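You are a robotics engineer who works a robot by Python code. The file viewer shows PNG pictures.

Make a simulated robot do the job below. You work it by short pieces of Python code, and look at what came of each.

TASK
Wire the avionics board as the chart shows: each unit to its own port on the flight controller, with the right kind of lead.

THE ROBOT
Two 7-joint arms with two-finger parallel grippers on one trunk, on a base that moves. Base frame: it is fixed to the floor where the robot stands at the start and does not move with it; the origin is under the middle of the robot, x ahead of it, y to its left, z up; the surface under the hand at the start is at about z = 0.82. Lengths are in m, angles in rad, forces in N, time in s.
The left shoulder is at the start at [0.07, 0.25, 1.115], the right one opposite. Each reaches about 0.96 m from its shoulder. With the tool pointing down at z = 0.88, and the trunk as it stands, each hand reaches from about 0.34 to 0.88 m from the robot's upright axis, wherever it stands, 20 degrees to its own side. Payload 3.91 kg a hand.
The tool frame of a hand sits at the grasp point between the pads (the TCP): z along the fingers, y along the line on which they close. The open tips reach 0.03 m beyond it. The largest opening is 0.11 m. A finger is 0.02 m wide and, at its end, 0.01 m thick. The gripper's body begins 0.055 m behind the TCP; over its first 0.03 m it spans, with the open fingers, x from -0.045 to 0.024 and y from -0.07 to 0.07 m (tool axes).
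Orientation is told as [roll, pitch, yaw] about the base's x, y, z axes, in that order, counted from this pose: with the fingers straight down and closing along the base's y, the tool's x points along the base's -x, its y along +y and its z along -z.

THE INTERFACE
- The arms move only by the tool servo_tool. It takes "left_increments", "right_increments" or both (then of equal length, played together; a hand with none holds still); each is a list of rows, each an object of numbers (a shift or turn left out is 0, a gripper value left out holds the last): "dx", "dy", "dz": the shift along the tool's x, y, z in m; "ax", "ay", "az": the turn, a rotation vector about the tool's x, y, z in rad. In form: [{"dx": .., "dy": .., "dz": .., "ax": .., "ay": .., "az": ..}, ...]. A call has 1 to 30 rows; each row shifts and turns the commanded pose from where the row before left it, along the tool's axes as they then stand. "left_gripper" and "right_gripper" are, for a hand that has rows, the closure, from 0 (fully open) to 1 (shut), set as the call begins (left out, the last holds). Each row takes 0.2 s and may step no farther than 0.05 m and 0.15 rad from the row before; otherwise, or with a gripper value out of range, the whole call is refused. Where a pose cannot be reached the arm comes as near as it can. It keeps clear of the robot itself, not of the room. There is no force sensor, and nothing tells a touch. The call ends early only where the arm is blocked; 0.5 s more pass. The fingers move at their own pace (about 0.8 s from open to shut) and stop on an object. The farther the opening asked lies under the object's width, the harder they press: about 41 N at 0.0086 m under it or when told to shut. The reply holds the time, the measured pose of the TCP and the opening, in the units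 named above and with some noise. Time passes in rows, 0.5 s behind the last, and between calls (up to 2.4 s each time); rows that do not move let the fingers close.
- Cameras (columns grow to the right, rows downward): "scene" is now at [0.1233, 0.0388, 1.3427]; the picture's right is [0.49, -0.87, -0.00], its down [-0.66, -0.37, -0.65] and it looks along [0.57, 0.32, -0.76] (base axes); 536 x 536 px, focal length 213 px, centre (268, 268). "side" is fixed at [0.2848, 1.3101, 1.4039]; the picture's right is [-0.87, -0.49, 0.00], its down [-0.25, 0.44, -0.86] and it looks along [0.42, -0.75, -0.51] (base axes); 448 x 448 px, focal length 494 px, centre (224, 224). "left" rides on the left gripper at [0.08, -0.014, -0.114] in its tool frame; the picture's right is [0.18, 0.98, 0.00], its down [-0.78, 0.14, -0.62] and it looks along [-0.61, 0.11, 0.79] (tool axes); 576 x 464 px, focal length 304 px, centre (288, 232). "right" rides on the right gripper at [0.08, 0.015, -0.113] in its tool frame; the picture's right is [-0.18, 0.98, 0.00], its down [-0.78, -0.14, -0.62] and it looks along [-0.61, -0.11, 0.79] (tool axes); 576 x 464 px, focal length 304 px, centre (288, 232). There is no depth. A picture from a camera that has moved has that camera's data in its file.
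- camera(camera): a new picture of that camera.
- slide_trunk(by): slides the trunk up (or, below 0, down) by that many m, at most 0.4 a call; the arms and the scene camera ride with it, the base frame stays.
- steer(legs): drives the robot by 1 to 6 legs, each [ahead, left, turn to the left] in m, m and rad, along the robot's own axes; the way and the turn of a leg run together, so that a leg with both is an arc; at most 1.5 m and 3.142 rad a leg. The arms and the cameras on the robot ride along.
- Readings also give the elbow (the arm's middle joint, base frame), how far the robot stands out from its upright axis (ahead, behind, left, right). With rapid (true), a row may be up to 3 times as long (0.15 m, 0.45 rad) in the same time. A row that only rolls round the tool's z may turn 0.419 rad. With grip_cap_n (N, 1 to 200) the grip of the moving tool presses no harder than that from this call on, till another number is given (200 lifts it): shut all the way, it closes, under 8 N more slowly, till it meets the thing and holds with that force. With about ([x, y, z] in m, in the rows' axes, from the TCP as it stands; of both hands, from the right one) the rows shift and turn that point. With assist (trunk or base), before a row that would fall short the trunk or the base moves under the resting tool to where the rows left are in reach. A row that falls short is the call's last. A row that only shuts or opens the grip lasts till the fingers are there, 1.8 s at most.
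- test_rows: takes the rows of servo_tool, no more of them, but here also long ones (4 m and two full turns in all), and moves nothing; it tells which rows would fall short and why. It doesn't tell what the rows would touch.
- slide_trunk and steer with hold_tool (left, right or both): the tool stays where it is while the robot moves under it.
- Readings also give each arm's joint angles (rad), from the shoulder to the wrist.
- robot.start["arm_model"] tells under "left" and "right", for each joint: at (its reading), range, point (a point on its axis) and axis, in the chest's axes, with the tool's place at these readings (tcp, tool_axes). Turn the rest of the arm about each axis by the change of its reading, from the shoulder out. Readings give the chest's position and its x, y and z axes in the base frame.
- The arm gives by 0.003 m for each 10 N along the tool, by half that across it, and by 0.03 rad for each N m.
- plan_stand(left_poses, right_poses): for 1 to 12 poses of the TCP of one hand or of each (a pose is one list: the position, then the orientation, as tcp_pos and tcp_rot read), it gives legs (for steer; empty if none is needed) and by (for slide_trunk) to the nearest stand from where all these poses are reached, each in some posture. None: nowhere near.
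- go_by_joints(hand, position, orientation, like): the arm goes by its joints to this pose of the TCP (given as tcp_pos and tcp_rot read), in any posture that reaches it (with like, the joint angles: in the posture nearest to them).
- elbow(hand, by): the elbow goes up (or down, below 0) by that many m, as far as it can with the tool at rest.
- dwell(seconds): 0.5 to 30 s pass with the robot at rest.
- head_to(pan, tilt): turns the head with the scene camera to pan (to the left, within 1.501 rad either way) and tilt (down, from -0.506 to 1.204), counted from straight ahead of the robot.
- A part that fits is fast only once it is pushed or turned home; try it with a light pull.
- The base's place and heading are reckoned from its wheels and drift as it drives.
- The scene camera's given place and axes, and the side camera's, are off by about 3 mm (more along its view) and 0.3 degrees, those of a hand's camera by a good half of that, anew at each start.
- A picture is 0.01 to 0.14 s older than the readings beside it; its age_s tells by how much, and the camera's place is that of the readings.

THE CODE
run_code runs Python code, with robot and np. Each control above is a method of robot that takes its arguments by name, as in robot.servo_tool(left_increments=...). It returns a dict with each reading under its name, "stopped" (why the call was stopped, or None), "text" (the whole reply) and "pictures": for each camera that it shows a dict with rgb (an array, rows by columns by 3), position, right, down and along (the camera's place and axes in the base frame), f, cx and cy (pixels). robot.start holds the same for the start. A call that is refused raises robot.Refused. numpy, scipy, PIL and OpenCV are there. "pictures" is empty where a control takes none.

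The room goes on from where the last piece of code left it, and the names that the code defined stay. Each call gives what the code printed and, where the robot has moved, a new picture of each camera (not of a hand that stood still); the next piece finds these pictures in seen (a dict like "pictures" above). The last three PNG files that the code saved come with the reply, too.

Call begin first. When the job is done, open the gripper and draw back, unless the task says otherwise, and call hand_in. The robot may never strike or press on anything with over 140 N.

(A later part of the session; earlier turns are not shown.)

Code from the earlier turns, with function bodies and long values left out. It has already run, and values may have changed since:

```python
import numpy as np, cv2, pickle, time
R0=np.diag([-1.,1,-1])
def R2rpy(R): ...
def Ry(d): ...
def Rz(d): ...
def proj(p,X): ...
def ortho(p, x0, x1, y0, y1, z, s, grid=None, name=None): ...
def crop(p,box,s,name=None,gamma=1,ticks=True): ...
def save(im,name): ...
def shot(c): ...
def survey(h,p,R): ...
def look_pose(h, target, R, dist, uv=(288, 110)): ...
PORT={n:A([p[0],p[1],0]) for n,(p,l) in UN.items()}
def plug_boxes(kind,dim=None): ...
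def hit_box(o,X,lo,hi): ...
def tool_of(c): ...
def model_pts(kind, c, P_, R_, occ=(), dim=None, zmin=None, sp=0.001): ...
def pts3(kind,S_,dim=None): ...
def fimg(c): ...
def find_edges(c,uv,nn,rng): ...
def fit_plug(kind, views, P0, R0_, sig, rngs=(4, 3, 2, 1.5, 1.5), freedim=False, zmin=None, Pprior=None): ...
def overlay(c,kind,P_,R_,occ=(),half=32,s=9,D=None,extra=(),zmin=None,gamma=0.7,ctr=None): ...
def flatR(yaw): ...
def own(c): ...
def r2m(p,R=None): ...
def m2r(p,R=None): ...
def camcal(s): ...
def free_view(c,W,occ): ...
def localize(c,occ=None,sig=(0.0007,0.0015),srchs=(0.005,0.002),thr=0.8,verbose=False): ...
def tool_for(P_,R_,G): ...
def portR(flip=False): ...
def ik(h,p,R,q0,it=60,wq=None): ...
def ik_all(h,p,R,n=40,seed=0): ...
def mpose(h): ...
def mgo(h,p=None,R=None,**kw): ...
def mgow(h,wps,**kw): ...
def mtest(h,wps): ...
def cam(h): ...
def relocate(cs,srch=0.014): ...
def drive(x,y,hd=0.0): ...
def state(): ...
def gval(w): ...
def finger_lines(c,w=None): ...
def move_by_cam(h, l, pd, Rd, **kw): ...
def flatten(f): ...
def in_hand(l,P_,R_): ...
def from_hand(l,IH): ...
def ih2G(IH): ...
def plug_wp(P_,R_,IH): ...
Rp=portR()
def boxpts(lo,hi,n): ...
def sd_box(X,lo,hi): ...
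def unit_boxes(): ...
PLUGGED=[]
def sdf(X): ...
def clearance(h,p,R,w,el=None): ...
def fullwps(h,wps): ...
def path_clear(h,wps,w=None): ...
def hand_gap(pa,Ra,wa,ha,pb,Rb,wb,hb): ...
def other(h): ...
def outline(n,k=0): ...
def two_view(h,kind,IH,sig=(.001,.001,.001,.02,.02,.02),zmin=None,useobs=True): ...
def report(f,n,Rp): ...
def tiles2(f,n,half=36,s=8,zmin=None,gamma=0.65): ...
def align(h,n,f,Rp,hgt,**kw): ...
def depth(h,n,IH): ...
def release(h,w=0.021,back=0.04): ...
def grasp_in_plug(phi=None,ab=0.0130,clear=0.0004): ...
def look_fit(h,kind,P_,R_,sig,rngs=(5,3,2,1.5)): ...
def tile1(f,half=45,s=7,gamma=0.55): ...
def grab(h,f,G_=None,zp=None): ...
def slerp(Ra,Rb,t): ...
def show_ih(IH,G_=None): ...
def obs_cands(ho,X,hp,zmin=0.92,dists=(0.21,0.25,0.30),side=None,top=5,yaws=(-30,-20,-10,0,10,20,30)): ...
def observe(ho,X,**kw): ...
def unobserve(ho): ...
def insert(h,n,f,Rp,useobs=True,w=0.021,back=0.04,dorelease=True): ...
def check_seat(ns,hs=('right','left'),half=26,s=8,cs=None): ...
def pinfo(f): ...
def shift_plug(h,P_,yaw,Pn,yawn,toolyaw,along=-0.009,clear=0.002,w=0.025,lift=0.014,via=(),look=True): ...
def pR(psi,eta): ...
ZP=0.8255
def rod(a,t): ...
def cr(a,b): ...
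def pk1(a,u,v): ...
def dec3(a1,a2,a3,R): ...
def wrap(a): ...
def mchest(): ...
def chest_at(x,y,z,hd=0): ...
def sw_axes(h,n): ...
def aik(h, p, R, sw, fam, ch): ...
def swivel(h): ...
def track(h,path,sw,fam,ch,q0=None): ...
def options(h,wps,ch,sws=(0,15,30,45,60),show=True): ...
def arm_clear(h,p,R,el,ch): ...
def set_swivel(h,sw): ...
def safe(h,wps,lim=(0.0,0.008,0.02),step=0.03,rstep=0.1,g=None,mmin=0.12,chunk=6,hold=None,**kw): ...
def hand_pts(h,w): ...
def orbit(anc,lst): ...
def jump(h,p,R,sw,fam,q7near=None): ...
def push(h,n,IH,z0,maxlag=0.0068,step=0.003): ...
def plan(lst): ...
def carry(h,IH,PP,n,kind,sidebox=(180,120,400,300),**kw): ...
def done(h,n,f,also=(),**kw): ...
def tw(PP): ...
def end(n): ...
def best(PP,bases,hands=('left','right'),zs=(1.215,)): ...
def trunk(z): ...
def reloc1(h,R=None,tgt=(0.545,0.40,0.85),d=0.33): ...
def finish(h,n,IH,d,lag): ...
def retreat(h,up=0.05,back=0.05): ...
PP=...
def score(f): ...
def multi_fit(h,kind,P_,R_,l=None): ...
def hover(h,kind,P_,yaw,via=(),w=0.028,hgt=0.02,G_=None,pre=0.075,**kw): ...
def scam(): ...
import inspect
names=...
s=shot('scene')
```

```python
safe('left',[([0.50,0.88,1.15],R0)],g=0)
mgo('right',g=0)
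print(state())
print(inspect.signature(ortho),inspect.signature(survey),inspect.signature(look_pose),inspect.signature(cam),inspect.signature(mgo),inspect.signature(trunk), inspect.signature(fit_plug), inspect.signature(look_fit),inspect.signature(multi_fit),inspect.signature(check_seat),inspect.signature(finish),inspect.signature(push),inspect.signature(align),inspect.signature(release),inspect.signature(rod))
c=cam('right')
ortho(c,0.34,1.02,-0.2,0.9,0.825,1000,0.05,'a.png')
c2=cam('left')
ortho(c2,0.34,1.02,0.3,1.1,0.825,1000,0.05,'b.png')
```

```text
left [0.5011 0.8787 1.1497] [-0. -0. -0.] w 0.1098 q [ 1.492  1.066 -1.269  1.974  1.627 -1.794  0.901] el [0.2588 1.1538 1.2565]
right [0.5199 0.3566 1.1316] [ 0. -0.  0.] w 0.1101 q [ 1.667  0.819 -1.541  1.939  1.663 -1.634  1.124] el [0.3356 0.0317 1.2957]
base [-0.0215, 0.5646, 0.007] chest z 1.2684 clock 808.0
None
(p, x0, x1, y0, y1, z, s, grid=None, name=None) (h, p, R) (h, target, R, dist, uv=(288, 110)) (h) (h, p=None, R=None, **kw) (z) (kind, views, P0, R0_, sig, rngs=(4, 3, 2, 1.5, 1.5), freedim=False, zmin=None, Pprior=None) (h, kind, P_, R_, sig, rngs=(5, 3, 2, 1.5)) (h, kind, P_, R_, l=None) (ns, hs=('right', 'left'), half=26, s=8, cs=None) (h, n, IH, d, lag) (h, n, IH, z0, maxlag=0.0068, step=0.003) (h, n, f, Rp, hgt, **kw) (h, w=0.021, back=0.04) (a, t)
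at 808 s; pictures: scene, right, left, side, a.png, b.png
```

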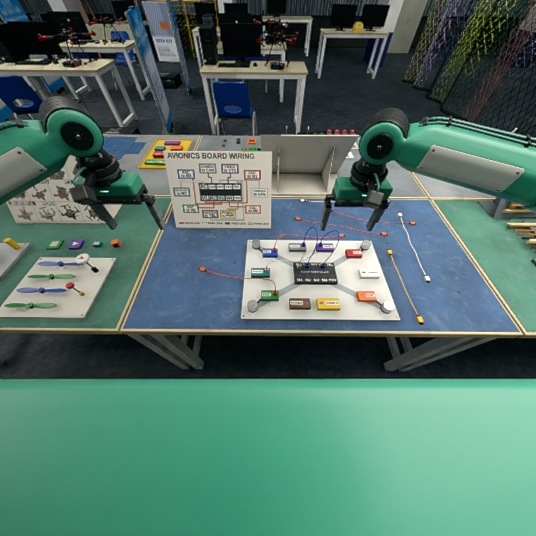

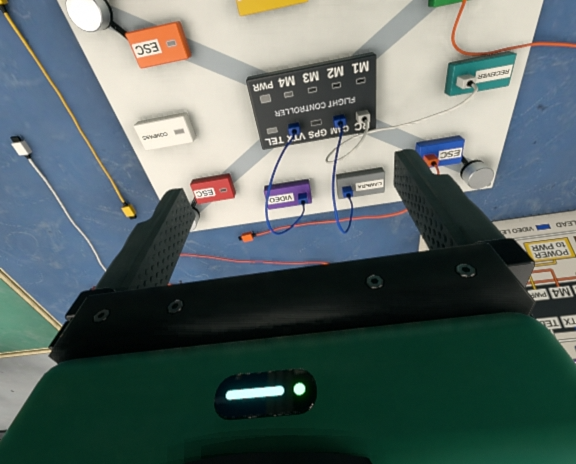

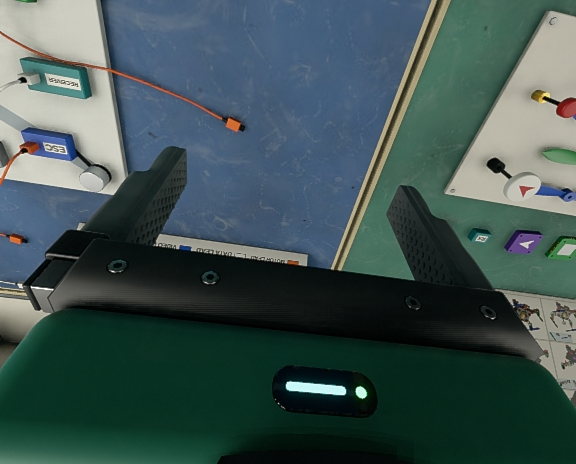

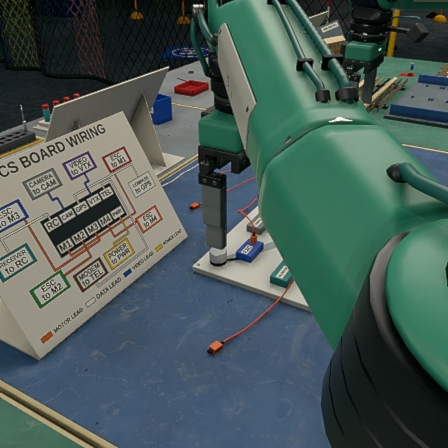

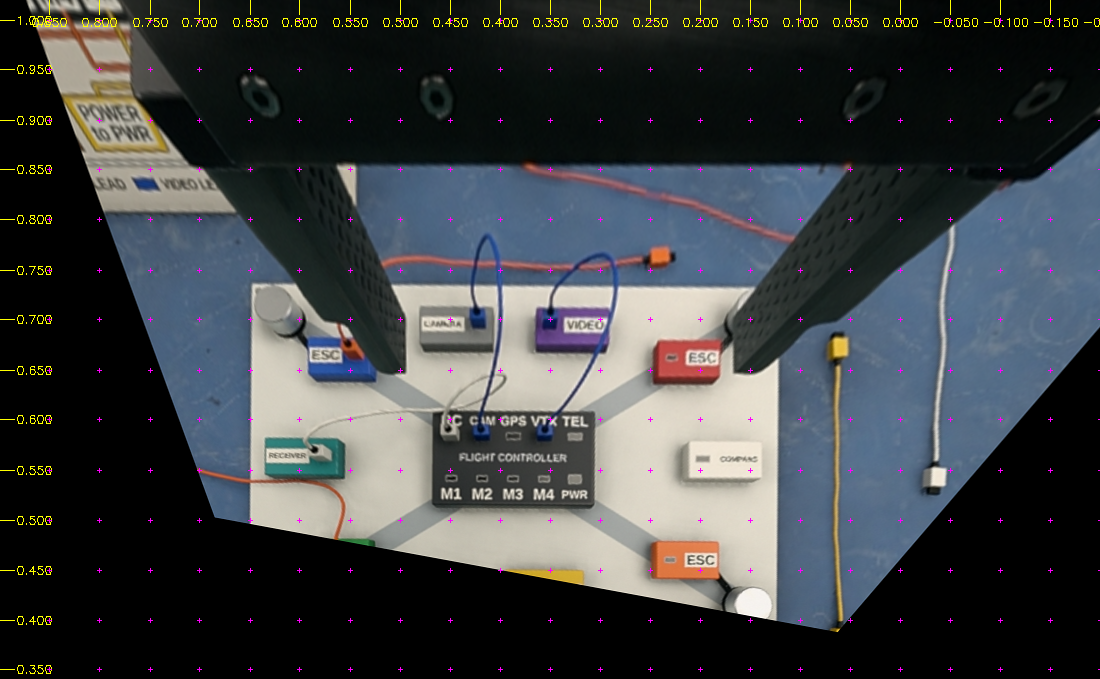

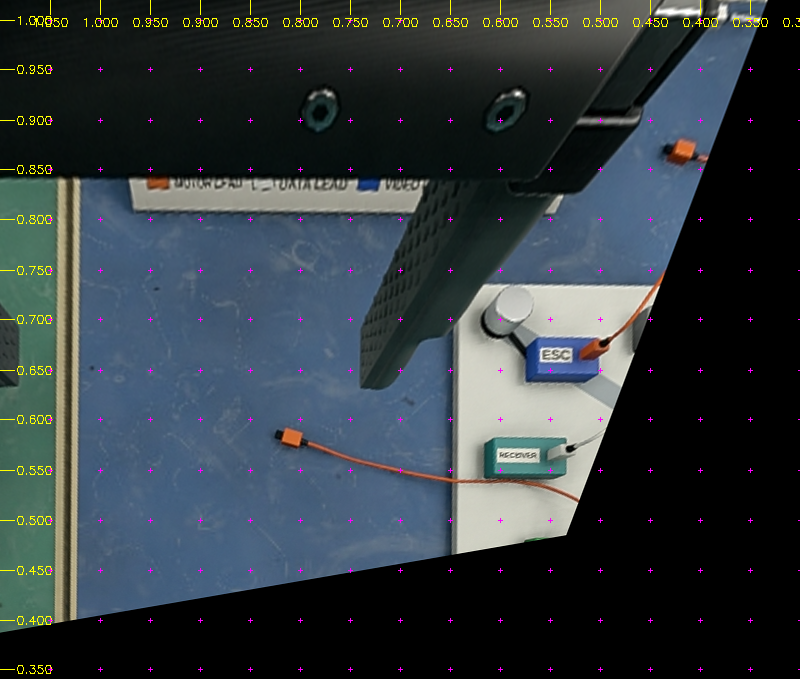

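```python
PP=plan([([0.841,-0.108,ZP],-92,0),([0.84,-0.10,0.88],-92,10),([0.74,0.03,0.96],-120,50),([0.60,0.17,0.92],-160,85),([0.58,0.235,0.90],-180,90)])+end('red')
for p,R in PP: print(np.round(p,3),np.round(R[:,0],2),np.round(R[:,2],2))
print(best(PP,[(0.05,0.3),(0.12,0.3),(0.12,0.2),(0.18,0.3),(0.12,0.4)],hands=('right',),zs=(1.215,1.27)))
```

```text
[ 0.841 -0.108  0.826] [0. 0. 1.] [-0.03 -1.    0.  ]
[ 0.84 -0.1   0.88] [-0.01 -0.17  0.98] [-0.03 -0.98 -0.17]
[0.74 0.03 0.96] [-0.38 -0.66  0.64] [-0.32 -0.56 -0.77]
[0.6  0.17 0.92] [-0.94 -0.34  0.09] [-0.08 -0.03 -1.  ]
[0.58  0.235 0.9  ] [-1. -0.  0.] [-0. -0. -1.]
[0.65  0.238 0.871] [-1.    0.01  0.  ] [ 0.  0. -1.]
[0.65  0.238 0.851] [-1.    0.01  0.  ] [ 0.  0. -1.]
(0.12, 0.3) 1.215 right  | m 0.15 j4 fam -1 sw 0 q6 1.27 ez 1.08 n3
(0.12, 0.3) 1.27 right  | m 0.21 j4 fam -1 sw 0 q6 1.21 ez 1.11 n3
(0.12, 0.2) 1.215 right  | m 0.26 j4 fam -1 sw 30 q6 0.90 ez 1.14 n3
(0.12, 0.2) 1.27 right  | m 0.30 j3 fam -1 sw 30 q6 0.86 ez 1.15 n3
(0.18, 0.3) 1.27 right  | m 0.06 j4 fam -1 sw 0 q6 1.27 ez 1.10 n0
(0.12, 0.4) 1.215 right  | m 0.07 j4 fam -1 sw 0 q6 1.17 ez 1.08 n0
(0.12, 0.4) 1.27 right  | m 0.14 j4 fam -1 sw 0 q6 1.11 ez 1.11 n2
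None
at 808 s; pictures: none, as the robot has not moved
```

```python
drive(0.12,0.22)
safe('left',[([0.60,0.50,1.12],Ry(5)@R0)])
safe('right',[([0.62,0.14,1.12],Ry(5)@R0)])
print(relocate([cam('left'),cam('right')]))
print(state())
```

```text
None [0.1202, 0.214, 0.01]
(17, 0.04, array([ 0.67,  3.3 , -0.21,  0.87, -0.6 , -0.67]), ['CAMERA', 'FC', 'RECEIVER', 'VIDEO', 'blue', 'red'])
(10, 0.07, array([ 1.49,  3.19,  0.38, -1.22,  1.64, -0.84]), ['COMPASS', 'FC', 'VIDEO', 'red'])
WOFF {'d': array([ 0.002 , -0.0056,  0.0001]), 'yaw': np.float64(-0.5732419443803171)}
None
left [0.5991 0.5023 1.1205] [0. 5. 0.] w 0.1098 q [ 1.438  1.047 -1.29   2.091  1.665 -1.791  1.051] el [0.4052 0.8023 1.2452]
right [0.6207 0.1451 1.1199] [-0.  5. -0.] w 0.1101 q [ 1.639  0.525 -1.543  1.916  1.728 -1.628  1.4  ] el [ 0.5453 -0.2172  1.2937]
base [0.1201, 0.2141, 0.01] chest z 1.2714 clock 813.4
None
at 813 s; pictures: scene, right, left, side
```

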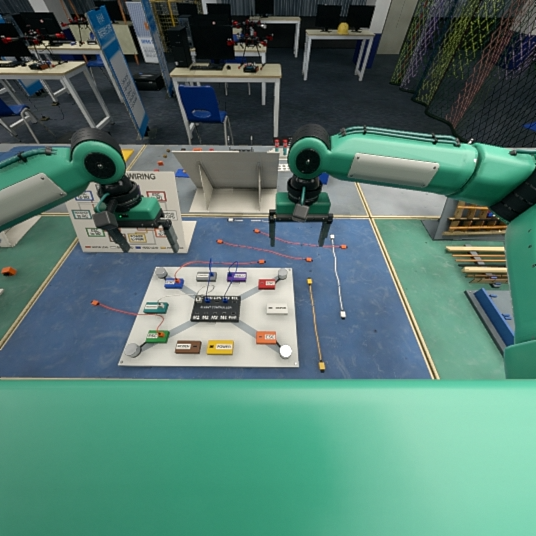

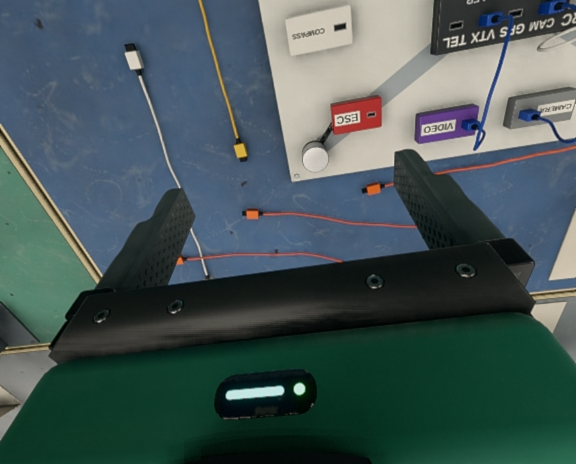

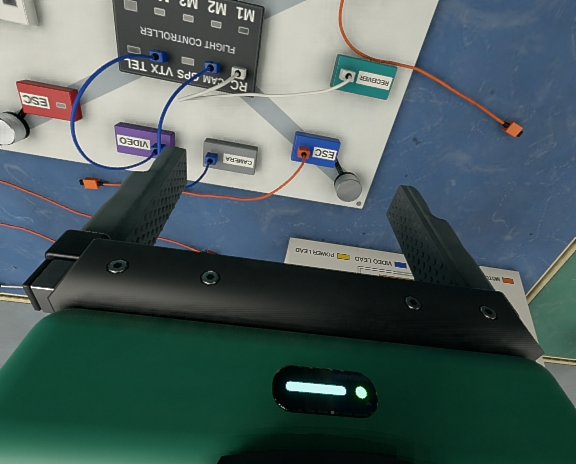

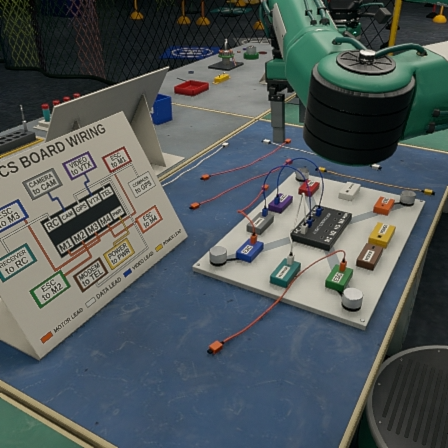

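```python
W=tw(PP)
for p,R in W: print(np.round(p,3),np.round(np.degrees(R2rpy(R))))
print(swivel('right') if True else '')
options('right',W,mchest())
```

```text
[ 0.842 -0.075  0.846] [ 0. 55. 88.]
[ 0.841 -0.071  0.906] [-0. 45. 88.]
[0.743 0.034 0.999] [ 0.  5. 60.]
[0.583 0.164 0.955] [  0. -30.  20.]
[0.559 0.235 0.933] [  0. -35.   0.]
[0.629 0.238 0.903] [  0. -35.  -0.]
[0.629 0.238 0.883] [  0. -35.  -0.]
0.5255583988678117
   right margin 0.28 j4 fam -1 sw 15 |q6|min 1.07 elbow z 1.134 [ 1.23  0.18 -1.91  0.72  0.9  -1.71 -0.8 ] [ 1.44  0.17 -2.1   1.89  0.65 -1.34  2.06]
   right margin 0.28 j4 fam -1 sw 30 |q6|min 0.85 elbow z 1.159 [ 1.31  0.14 -2.17  0.72  1.15 -1.63 -0.75] [ 1.61  0.05 -2.28  1.89  0.73 -1.2   2.23]
   right margin 0.19 j6 fam -1 sw 0 |q6|min 1.27 elbow z 1.107 [ 1.15  0.19 -1.64  0.72  0.65 -1.78 -0.87] [ 1.25  0.26 -1.89  1.89  0.53 -1.46  1.87]
at 813 s; pictures: none, as the robot has not moved
```

```python
f=hover('right','motor',np.array([0.841,-0.108,ZP]),-92,via=[([0.72,0.06,1.08],Rz(40)@Ry(25)@R0),([0.82,-0.02,0.99],Rz(88)@Ry(50)@R0)])
save(tile1(f,60,7),'a.png'); print(state())
```

```text
loc (0, 0) score 78 P [ 0.8434 -0.1053  0.8253] yaw -93.8 pitch 1.0 roll -1.4 [0.55] [98]
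left [0.5988 0.5036 1.1212] [0. 5. 0.] w 0.1098 q [ 1.449  1.049 -1.295  2.091  1.672 -1.791  1.051] el [0.4085 0.8061 1.2469]
right [ 0.8426 -0.0742  0.8668] [-0. 55. 87.] w 0.0277 q [ 1.386  0.173 -2.192  0.834  1.194 -1.653 -0.707] el [ 0.5799 -0.0851  1.1817]
base [0.1201, 0.2141, 0.01] chest z 1.2672 clock 825.6
None
at 826 s; pictures: scene, right, side, a.png
```

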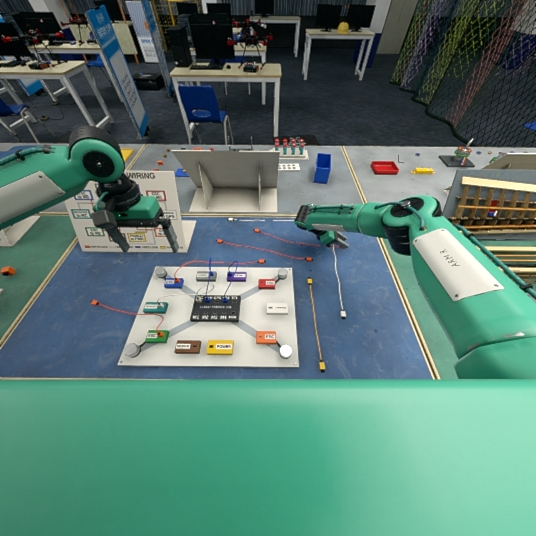

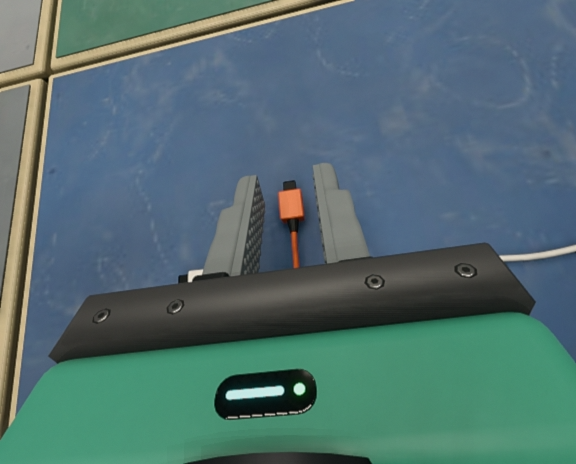

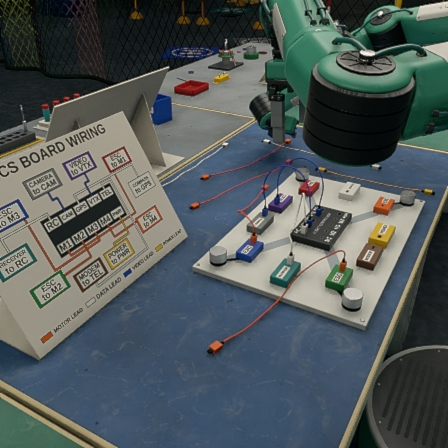

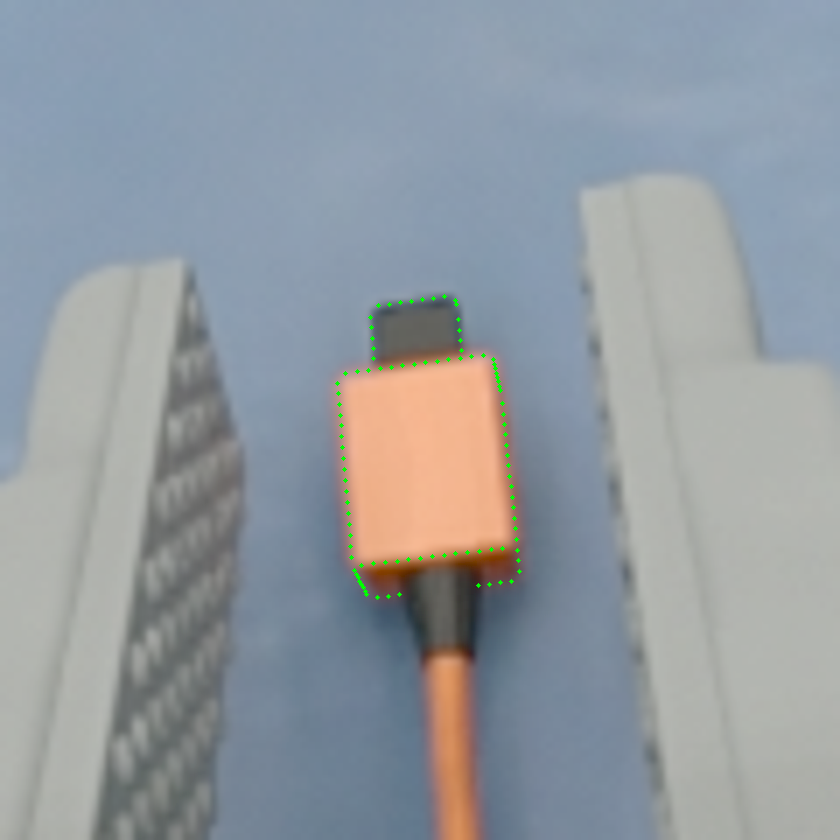

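```python
f,IH=grab('right',f)
save(tile1(f,60,7),'a.png'); print(state())
```

```text
loc (0, 0, array([0., 0., 0.])) P [ 0.8429 -0.1055  0.8254] yaw -93.2 pitch 0.2 roll -0.2 [0.45] [91]
 at grasp off mm [-0.78  1.27  0.71]
 again [ 1.19 -0.01 -0.25]
 width 0.0125
 loc (0, 0, array([0., 0., 0.])) P [ 0.8437 -0.1048  0.8255] yaw -92.7 pitch 0.5 roll -0.3 [0.33] [69]
  plug off nominal grip (u,w,a) mm [ 0.09  0.31 -0.79] turn deg [0.84 0.35 0.1 ]
left [0.5988 0.5037 1.1212] [0. 5. 0.] w 0.1098 q [ 1.449  1.049 -1.295  2.091  1.672 -1.791  1.051] el [0.4085 0.8061 1.2469]
right [ 0.8459 -0.074   0.8465] [-0. 55. 86.] w 0.0125 q [ 1.328  0.127 -2.187  0.71   1.187 -1.637 -0.737] el [ 0.5784 -0.0675  1.1585]
base [0.1201, 0.2141, 0.01] chest z 1.2672 clock 830.6
None
at 831 s; pictures: scene, right, side, a.png
```

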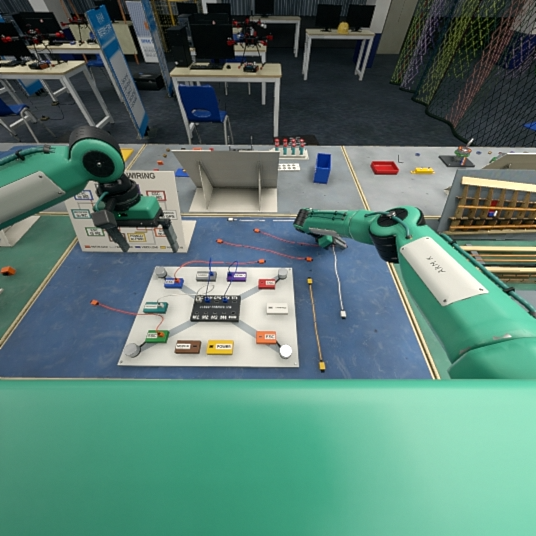

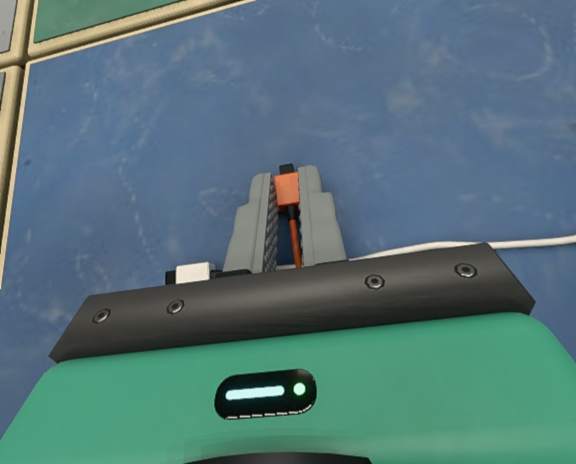

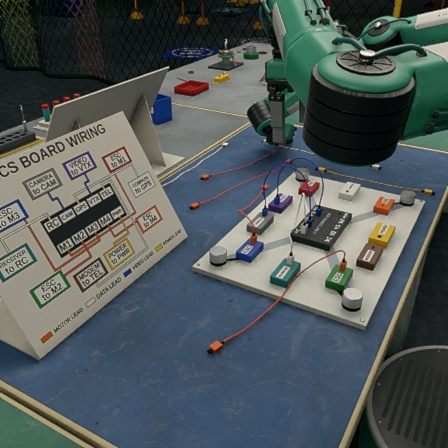

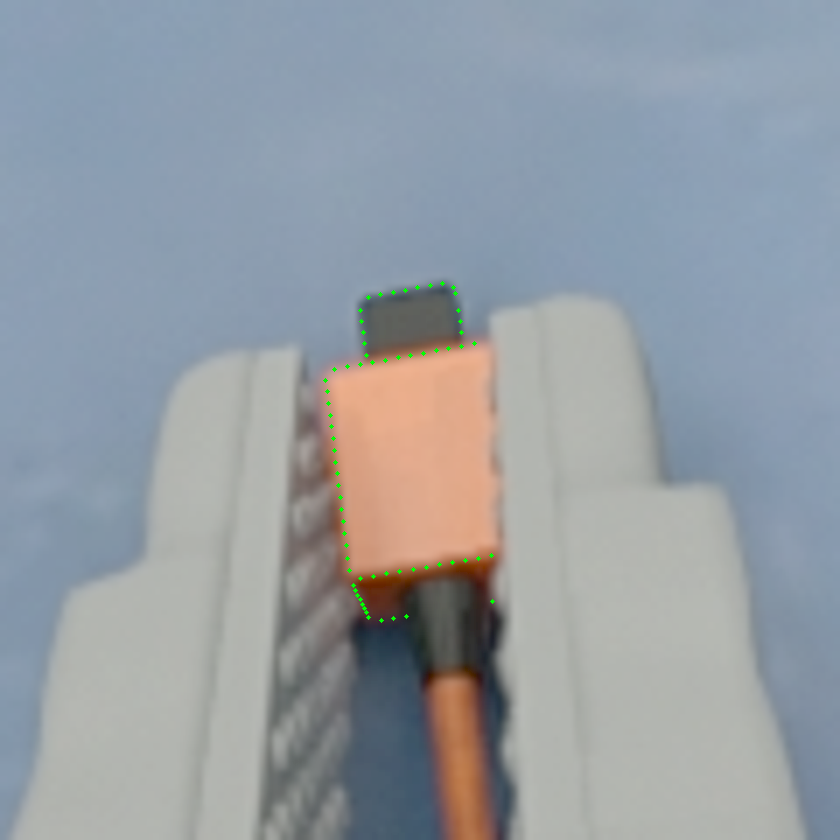

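```python
f=carry('right',IH,PP[1:-1],'red','motor')
print(state())
```

```text
left [0.5995 0.5034 1.1211] [0. 5. 0.] w 0.1098 q [ 1.421  1.045 -1.281  2.091  1.653 -1.789  1.049] el [0.408  0.8039 1.2485]
right [0.6301 0.2373 0.9027] [  1. -36.  -1.] w 0.0125 q [ 1.618  0.089 -2.238  1.932  0.723 -1.229  2.222] el [ 0.5924 -0.0516  1.2793]
base [0.1201, 0.2141, 0.01] chest z 1.2746 clock 846.9
 loc [(4, 0.03, array([-0.97, -0.38, -0.15,  0.23,  0.44, -0.24]))] rms [0.52] n [58]
 front-port mm [ 0.25  0.57 21.02] tip [ 0.21  0.63 13.52] tilt deg [ 0.46  0.29 -0.13]
  plug off nominal grip (u,w,a) mm [ 0.08  0.32 -1.3 ] turn deg [0.59 0.9  0.15]
left [0.5995 0.5034 1.1211] [0. 5. 0.] w 0.1098 q [ 1.421  1.045 -1.281  2.091  1.653 -1.789  1.049] el [0.408  0.8039 1.2485]
right [0.6301 0.2373 0.9027] [  1. -36.  -1.] w 0.0125 q [ 1.618  0.089 -2.238  1.932  0.723 -1.229  2.222] el [ 0.5924 -0.0516  1.2793]
base [0.1201, 0.2141, 0.01] chest z 1.2746 clock 846.9
None
at 847 s; pictures: scene, right, side, b.png
```

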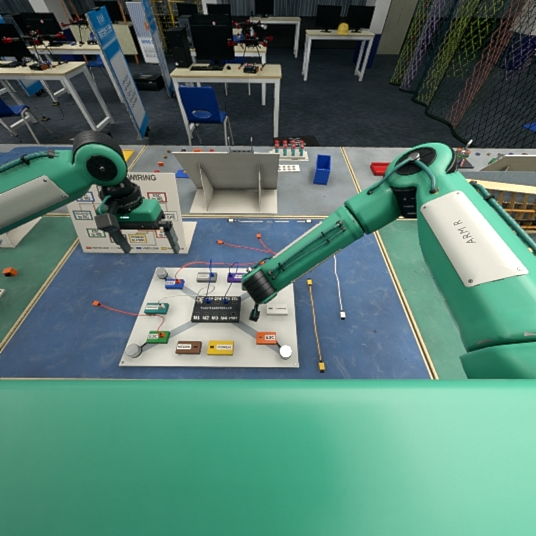

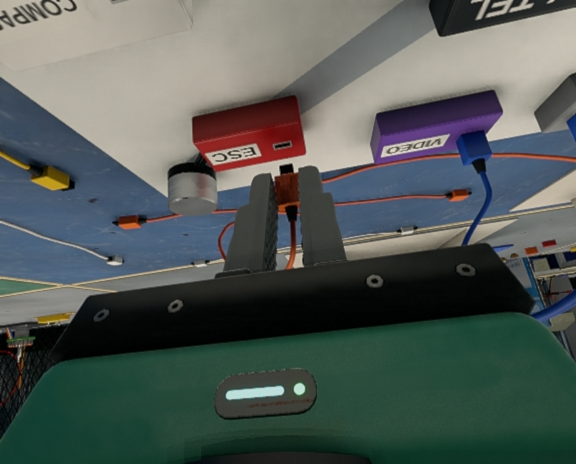

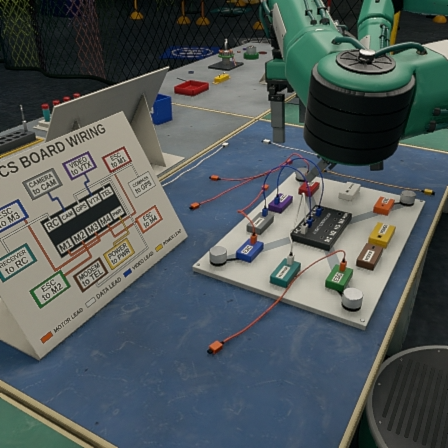

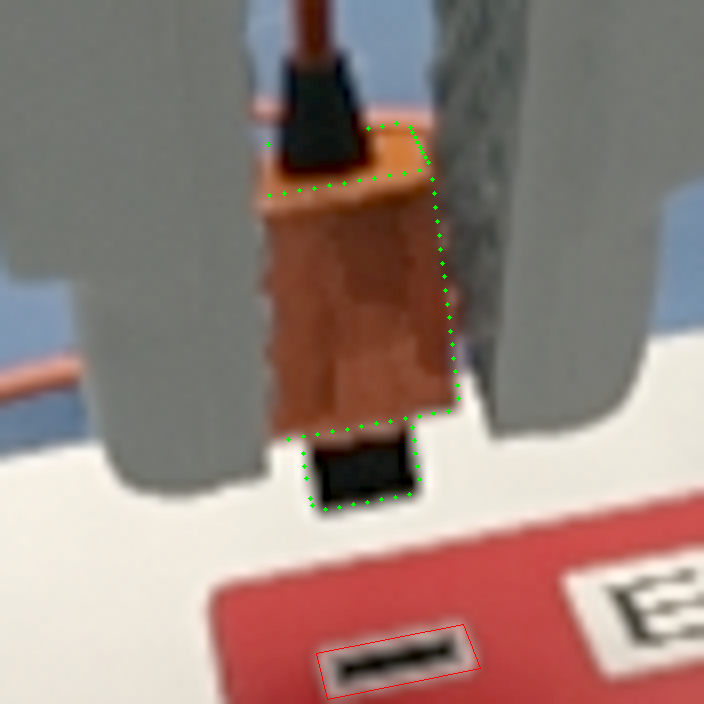

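```python
ok,f2=done('right','red',f)
print(ok); print(state())
```

```text
loc [(4, 0.06, array([-0.85, -0.43, -0.03,  0.46,  1.47, -1.81]))] rms [0.59] n [58]
 front-port mm [-0.22  0.   10.32] tip [-0.27 -0.01  2.82] tilt deg [-0.09  0.39  0.26]
  plug off nominal grip (u,w,a) mm [ 0.09  0.2  -1.12] turn deg [0.53 0.85 0.18]
    (7.3, [-0.47, 0.33, 6.99], 4)
    (4.3, [-0.43, 0.35, 4.55], 4)
    (1.3, [-0.48, 0.41, 4.09], 4)
    (-1.7, [-0.28, 0.37, 0.18], 3)
    (-3.2, [-0.44, 0.42, 0.21], 3)
    (-4.7, [-0.27, 0.36, 0.12], 3)
    (-6.2, [-0.47, 0.44, 0.21], 3)
    (-7.4, [-0.37, 0.43, 0.13], 3)
 loc [(3, 0.04, array([-0.16, -0.77,  0.69,  0.37, -0.65, -0.84]))] rms [0.77] n [17]
 front-port mm [-0.38  0.41 -0.31] tip [-0.28  0.41 -7.81] tilt deg [ 0.04 -0.78  0.2 ]
  plug off nominal grip (u,w,a) mm [ 0.12  0.17 -0.68] turn deg [0.52 0.83 0.19]
 unloaded [-0.43  0.46  0.21]
True
[(7, 0.11)]
red [0.08 0.36 0.66] [0.55] [53]
True
left [0.6003 0.5037 1.1214] [0. 5. 0.] w 0.1098 q [ 1.421  1.045 -1.281  2.091  1.653 -1.789  1.049] el [0.4062 0.8029 1.248 ]
right [0.606  0.236  0.9119] [  1. -36.  -1.] w 0.0206 q [ 1.597  0.105 -2.199  2.002  0.707 -1.311  2.227] el [ 0.5939 -0.0573  1.2718]
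base [0.1201, 0.2141, 0.01] chest z 1.2751 clock 862.1
None
at 862 s; pictures: scene, right, side, a.png, b.png
```

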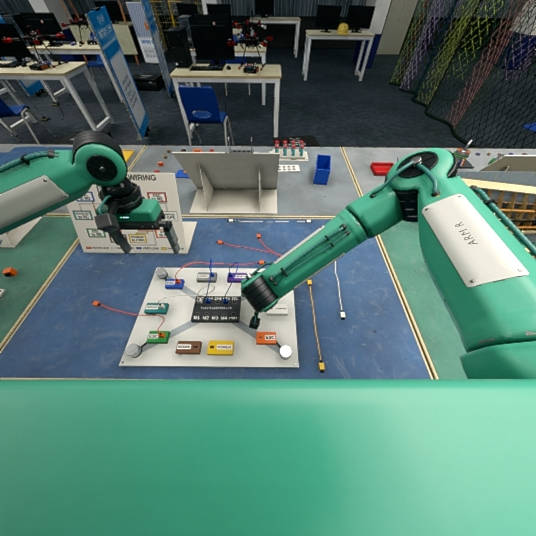

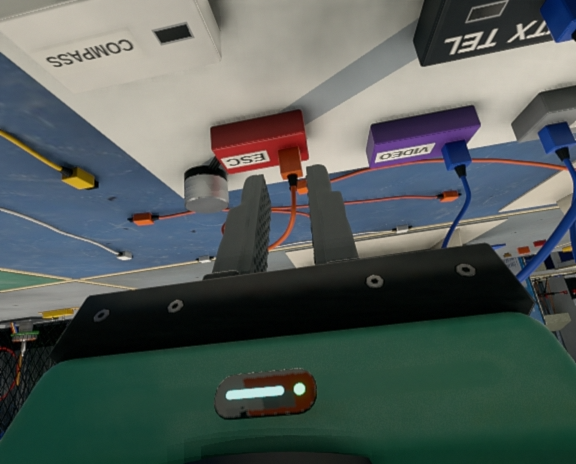

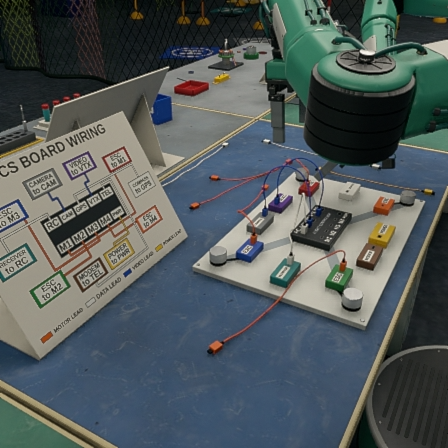

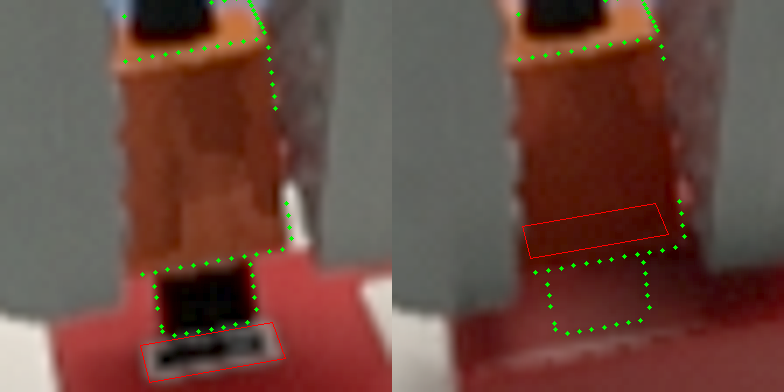

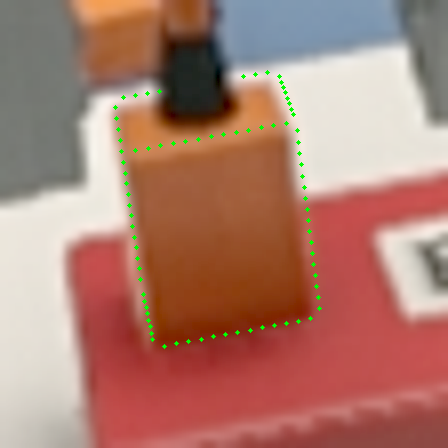

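```python
c=cam('right')
X=np.array(PORT['red']); print(X, c.keys() if hasattr(c,'keys') else type(c))
print(c['position'], np.degrees(np.arctan2(c['position'][2]-X[2],np.linalg.norm(c['position'][:2]-X[:2]))))
u=proj(c,X); print(u)
def zoom(c,X,half=30,s=12,name='a.png',gamma=0.7):
    u=np.ravel(proj(c,X))[:2]
    return crop(c,(int(u[0]-half),int(u[1]-half),int(u[0]+half),int(u[1]+half)),s,name,gamma)
zoom(c,X+[0,0,0.008],26,14,'a.png',0.6)
check_seat(['red','VIDEO','CAMERA'],hs=('right',))
```

```text
[0.6502 0.2376 0.8505] dict_keys(['position', 'right', 'down', 'along', 'f', 'cx', 'cy', 'age_s', 'rgb', 'tcp', 'hand', 'w'])
[0.4742 0.2513 0.9579] 31.308672450944947
[287.4838 151.5044]
[(7, 0.12)]
red [0.08 0.36 0.66] [0.55] [53]
VIDEO [ 0.07 -0.06 -0.72] [0.55] [71]
CAMERA [-0.21  0.28 -0.77] [0.48] [52]
at 862 s; pictures: a.png
```

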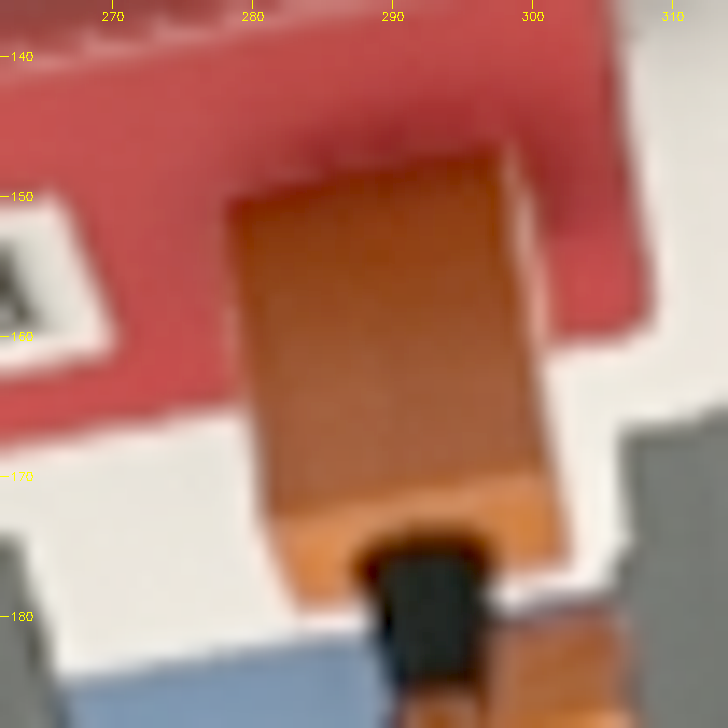

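```python
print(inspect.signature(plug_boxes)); print(plug_boxes('motor'))
from PIL import Image, ImageDraw
def seatview(c,n,kind,dz=0.0,half=24,s=14,gamma=0.6):
    X=np.array(PORT[n]); u=np.ravel(proj(c,X+[0,0,0.008]))[:2]
    x0,y0=int(u[0]-half),int(u[1]-half)
    im=c['rgb'][y0:y0+2*half,x0:x0+2*half].astype(float)/255
    im=Image.fromarray((im**gamma*255).astype(np.uint8)).resize((2*half*s,2*half*s),Image.BICUBIC)
    d=ImageDraw.Draw(im)
    b=plug_boxes(kind)[0]
    return im,d,(x0,y0),b
print(seatview(c,'red','motor')[3]); print(Rp)
```

```text
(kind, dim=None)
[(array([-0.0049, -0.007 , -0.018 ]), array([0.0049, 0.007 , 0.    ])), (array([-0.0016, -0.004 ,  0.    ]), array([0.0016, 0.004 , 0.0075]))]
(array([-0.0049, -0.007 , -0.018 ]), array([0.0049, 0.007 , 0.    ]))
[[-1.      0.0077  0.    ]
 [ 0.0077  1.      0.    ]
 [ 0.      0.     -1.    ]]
at 862 s; pictures: none, as the robot has not moved
```

```python
def seatview(c,n,kind,dz=0.0,half=24,s=14,gamma=0.6):
    X=np.array(PORT[n]); u=np.ravel(proj(c,X+[0,0,0.008]))[:2]
    x0,y0=int(u[0]-half),int(u[1]-half)
    im=c['rgb'][y0:y0+2*half,x0:x0+2*half].astype(float)/255
    im=Image.fromarray((im**gamma*255).astype(np.uint8)).resize((2*half*s,2*half*s),Image.BICUBIC)
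    d=ImageDraw.Draw(im)
    lo,hi=plug_boxes(kind)[0]
    for a in (lo[0],hi[0]):
        for b in (lo[1],hi[1]):
            for e in (lo[2],hi[2]):
                q=np.ravel(proj(c,X+[0,0,dz]+Rp@np.array([a,b,e])))[:2]
                x,y=(q[0]-x0+0.5)*s,(q[1]-y0+0.5)*s
                d.line([x-6,y,x+6,y],fill=(0,255,0));d.line([x,y-6,x,y+6],fill=(0,255,0))
    return im.rotate(180)
c=cam('right'); L=localize(c); print(type(L), L if not isinstance(L,tuple) else [type(x) for x in L])
```

```text
<class 'dict'> {'position': array([0.4737, 0.2511, 0.9583]), 'right': array([0.1492, 0.9815, 0.12  ]), 'down': array([ 0.2693, -0.1571,  0.9502]), 'along': array([ 0.9514, -0.1094, -0.2878]), 'f': 304.1, 'cx': 288.0, 'cy': 232.0, 'age_s': 0.104, 'rgb': array([[[144, 141, 129],
        [145, 142, 130],
        [146, 143, 130],
        ...,
        [  5,  19,  59],
        [  4,  18,  57],
        [  4,  19,  57]],

       [[144, 142, 129],
        [145, 143, 130],
        [145, 143, 130],
        ...,
        [  4,  20,  58],
        [  3,  19,  57],
        [  4,  19,  58]],

       [[145, 143, 131],
        [145, 143, 130],
        [145, 143, 130],
        ...,
        [  3,  20,  57],
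        [  3,  19,  57],
        [  3,  20,  59]],

       ...,

       [[ 21,  64,  51],
        [ 21,  64,  50],
        [ 20,  64,  50],
        ...,
        [ 17,  52,  37],
        [ 15,  51,  35],
        [ 16,  52,  36]],

       [[ 22,  65,  51],
        [ 20,  64,  50],
        [ 20,  64,  50],
        ...,
        [ 16,  52,  37],
        [ 16,  52,  36],
        [ 16,  53,  36]],

       [[ 20,  63,  51],
        [ 20,  63,  51],
        [ 19,  64,  50],
        ...,
        [ 16,  52,  36],
        [ 16,  51,  35],
        [ 16,  52,  36]]], shape=(464, 576, 3), dtype=uint8), 'tcp': (array([0.6055, 0.2421, 0.9118]), array([[-0.8115, -0.0098,  0.5842],
       [-0.0008,  0.9999,  0.0156],
       [-0.5843,  0.0122, -0.8115]])), 'hand': 'right', 'w': 0.0206, 'cov': array([[ 0., -0.,  0.,  0.,  0., -0.],
       [-0.,  0.,  0., -0.,  0., -0.],
       [ 0.,  0.,  0., -0.,  0., -0.],
       [ 0., -0., -0.,  0.,  0.,  0.],
       [ 0.,  0.,  0.,  0.,  0., -0.],
       [-0., -0., -0.,  0., -0.,  0.]]), 'loc': (7, 0.11, array([-0.53, -0.15,  0.41, -0.26,  2.22, -1.3 ]), ['COMPASS', 'FC', 'VIDEO', 'red'])}
at 862 s; pictures: none, as the robot has not moved
```

```python
def hstack(ims,name):
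    W_=sum(i.width for i in ims); H_=max(i.height for i in ims); o=Image.new('RGB',(W_,H_)); x=0
    for i in ims: o.paste(i,(x,0)); x+=i.width
    o.save(name)
hstack([seatview(L,'red','motor',0.0,s=12),seatview(L,'VIDEO','video',0.0,s=12)],'a.png')
```

```text
at 862 s; pictures: a.png
```

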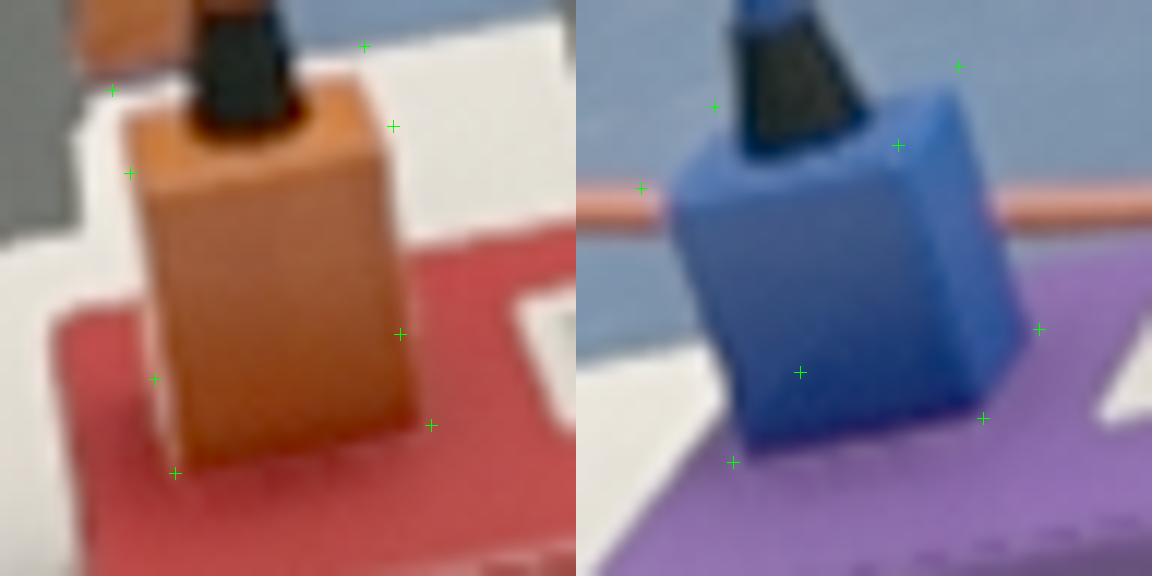

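```python
safe('right',[retreat('right',up=0.06,back=0.03),([0.60,0.16,1.05],Ry(-10)@R0),([0.62,0.05,1.08],Ry(10)@R0)],g=0)
B0=np.array([0.395,0.06])
def arcp(az,r,z): return [B0[0]+r*np.cos(np.radians(az)),B0[1]+r*np.sin(np.radians(az)),z]
PY=plan([([0.675,0.062,ZP],0,0),(arcp(0,0.275,0.88),0,0),(arcp(-15,0.255,0.95),-15,0),(arcp(-45,0.26,0.95),-45,0),(arcp(-70,0.275,0.93),-70,0),([0.45,-0.23,0.88],-85,0),([0.44,-0.27,ZP],-90,0)])
best(PY,[(0.12,0.22),(0.0,0.22),(0.0,0.3),(0.05,0.3),(0.0,0.4)],hands=('right',),zs=(1.27,))
PR=plan([([0.905,-0.06,ZP],0,0),([0.895,-0.055,0.88],0,10),([0.76,0.06,0.97],-60,50),([0.62,0.19,0.96],-130,80),([0.555,0.25,0.92],-180,90)])+end('COMPASS')
best(PR,[(0.12,0.22),(0.0,0.22),(0.0,0.3),(0.05,0.3),(0.05,0.2)],hands=('right',),zs=(1.27,))
```

```text
(0.12, 0.22) 1.27 right  | m 0.06 j6 fam -1 sw 30 q6 1.36 ez 1.19 n0
(0.0, 0.22) 1.27 right  | m 0.18 j3 fam -1 sw 30 q6 1.07 ez 1.21 n1
(0.0, 0.3) 1.27 right  | m 0.14 j3 fam -1 sw 30 q6 0.96 ez 1.21 n2
(0.05, 0.3) 1.27 right  | m 0.09 j6 fam -1 sw 15 q6 1.05 ez 1.16 n0
(0.0, 0.4) 1.27 right  | m 0.31 j6 fam -1 sw 15 q6 0.75 ez 1.16 n2
(0.12, 0.22) 1.27 right  | m 0.31 j4 fam -1 sw 0 q6 0.69 ez 1.10 n3
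(0.0, 0.22) 1.27 right  | m 0.51 j6 fam -1 sw 0 q6 0.42 ez 1.11 n3
(0.0, 0.3) 1.27 right  | m 0.48 j4 fam -1 sw 0 q6 0.31 ez 1.11 n3
(0.05, 0.3) 1.27 right  | m 0.35 j4 fam -1 sw 0 q6 0.43 ez 1.10 n3
(0.05, 0.2) 1.27 right  | m 0.45 j3 fam -1 sw 15 q6 0.54 ez 1.15 n3
at 866 s; pictures: scene, right, side
```

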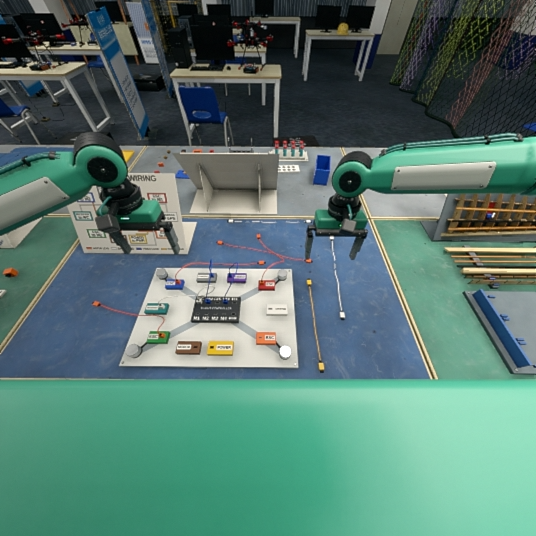

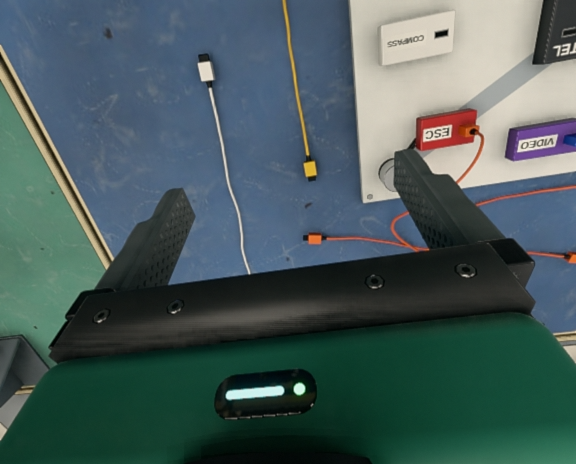

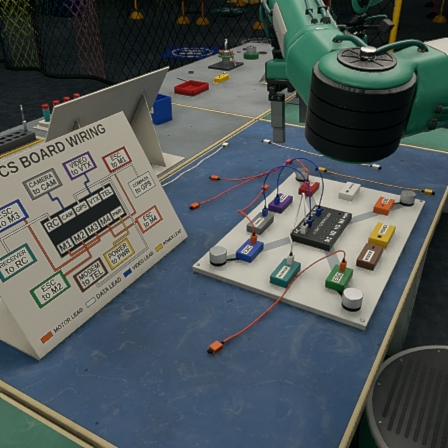

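```python
drive(0.0,0.38)
safe('left',[([0.52,0.60,1.13],Ry(5)@R0)])
safe('right',[([0.54,0.20,1.12],Ry(5)@R0)])
relocate([cam('left'),cam('right')])
W=tw(PY)
for p,R in W: print(np.round(p,3),np.round(np.degrees(R2rpy(R))))
options('right',W,mchest())
```

```text
None [-0.0, 0.3852, 0.015]
(18, 0.04, array([ 1.81, -1.5 ,  0.01, -0.34,  0.1 , -0.14]), ['FC', 'RECEIVER', 'blue', 'green'])
(21, 0.04, array([ 0.17, -1.09, -0.61, -1.12,  0.57, -0.46]), ['CAMERA', 'COMPASS', 'FC', 'VIDEO', 'orange', 'red'])
WOFF {'d': array([ 0.0028, -0.0072,  0.0001]), 'yaw': np.float64(-0.5902020196218619)}
[0.642 0.062 0.846] [  0.  55. 180.]
[0.637 0.06  0.901] [  0.  55. 180.]
[0.61  0.003 0.971] [  0.  55. 165.]
[ 0.556 -0.101  0.971] [  0.  55. 135.]
[ 0.478 -0.168  0.951] [ -0.  55. 110.]
[ 0.447 -0.197  0.901] [ 0. 55. 95.]
[ 0.44  -0.237  0.846] [ 0. 55. 90.]
   right margin 0.28 j6 fam -1 sw 15 |q6|min 0.79 elbow z 1.161 [ 1.11  0.94 -1.84  1.73 -0.1  -0.79 -1.34] [ 0.69  1.23 -1.37  1.72  0.4  -1.65 -0.78]
   right margin 0.20 j6 fam -1 sw 0 |q6|min 0.77 elbow z 1.103 [ 0.78  0.95 -1.39  1.73 -0.05 -0.77 -1.63] [ 0.25  1.13 -0.78  1.72  0.22 -1.71 -0.98]
   right margin 0.09 j3 fam -1 sw 30 |q6|min 0.81 elbow z 1.214 [ 1.39  0.86 -2.24  1.73 -0.14 -0.81 -1.06] [ 1.23  1.2  -2.06  1.72  0.57 -1.55 -0.6 ]
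at 871 s; pictures: scene, right, left, side
```

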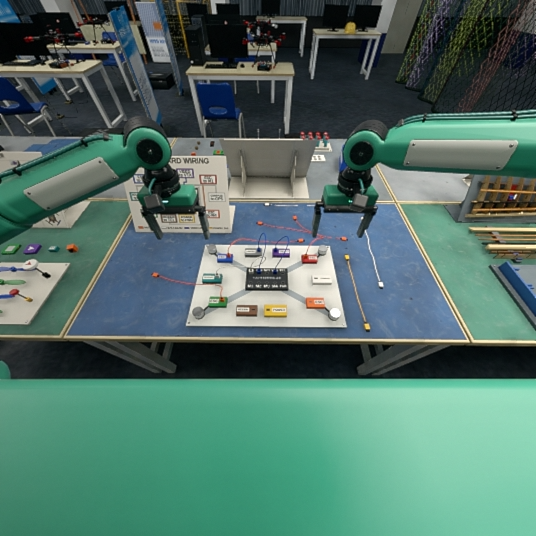

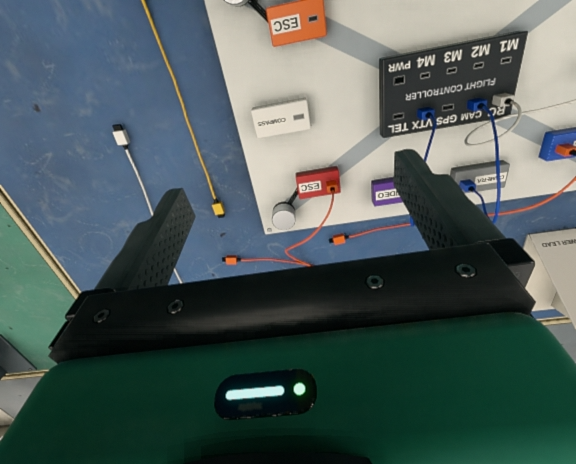

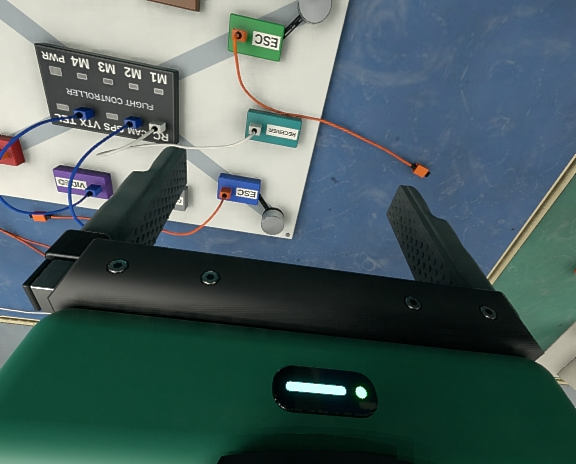

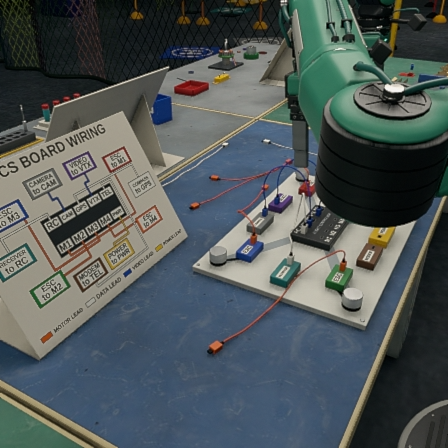

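```python
f=hover('right','power',np.array([0.675,0.062,ZP]),0,via=[([0.58,0.10,1.08],Rz(90)@Ry(20)@R0),([0.62,0.06,1.0],Rz(175)@Ry(50)@R0)])
save(tile1(f,60,7),'a.png'); print(state())
```

```text
loc (2, 0.02) score 96 P [0.6806 0.0638 0.8255] yaw 1.0 pitch -0.3 roll 0.7 [0.39] [104]
left [0.5218 0.5988 1.1296] [-0.  5.  0.] w 0.1098 q [ 1.494  0.829 -1.319  1.95   1.672 -1.805  1.133] el [0.3534 0.9138 1.2453]
right [0.6447 0.0637 0.8668] [   1.   55. -179.] w 0.0279 q [ 1.386  0.93  -2.135  1.817 -0.058 -0.827 -1.211] el [ 0.3178 -0.1775  1.2065]
base [0.0001, 0.3851, 0.015] chest z 1.2624 clock 883.5
None
at 884 s; pictures: scene, right, side, a.png
```

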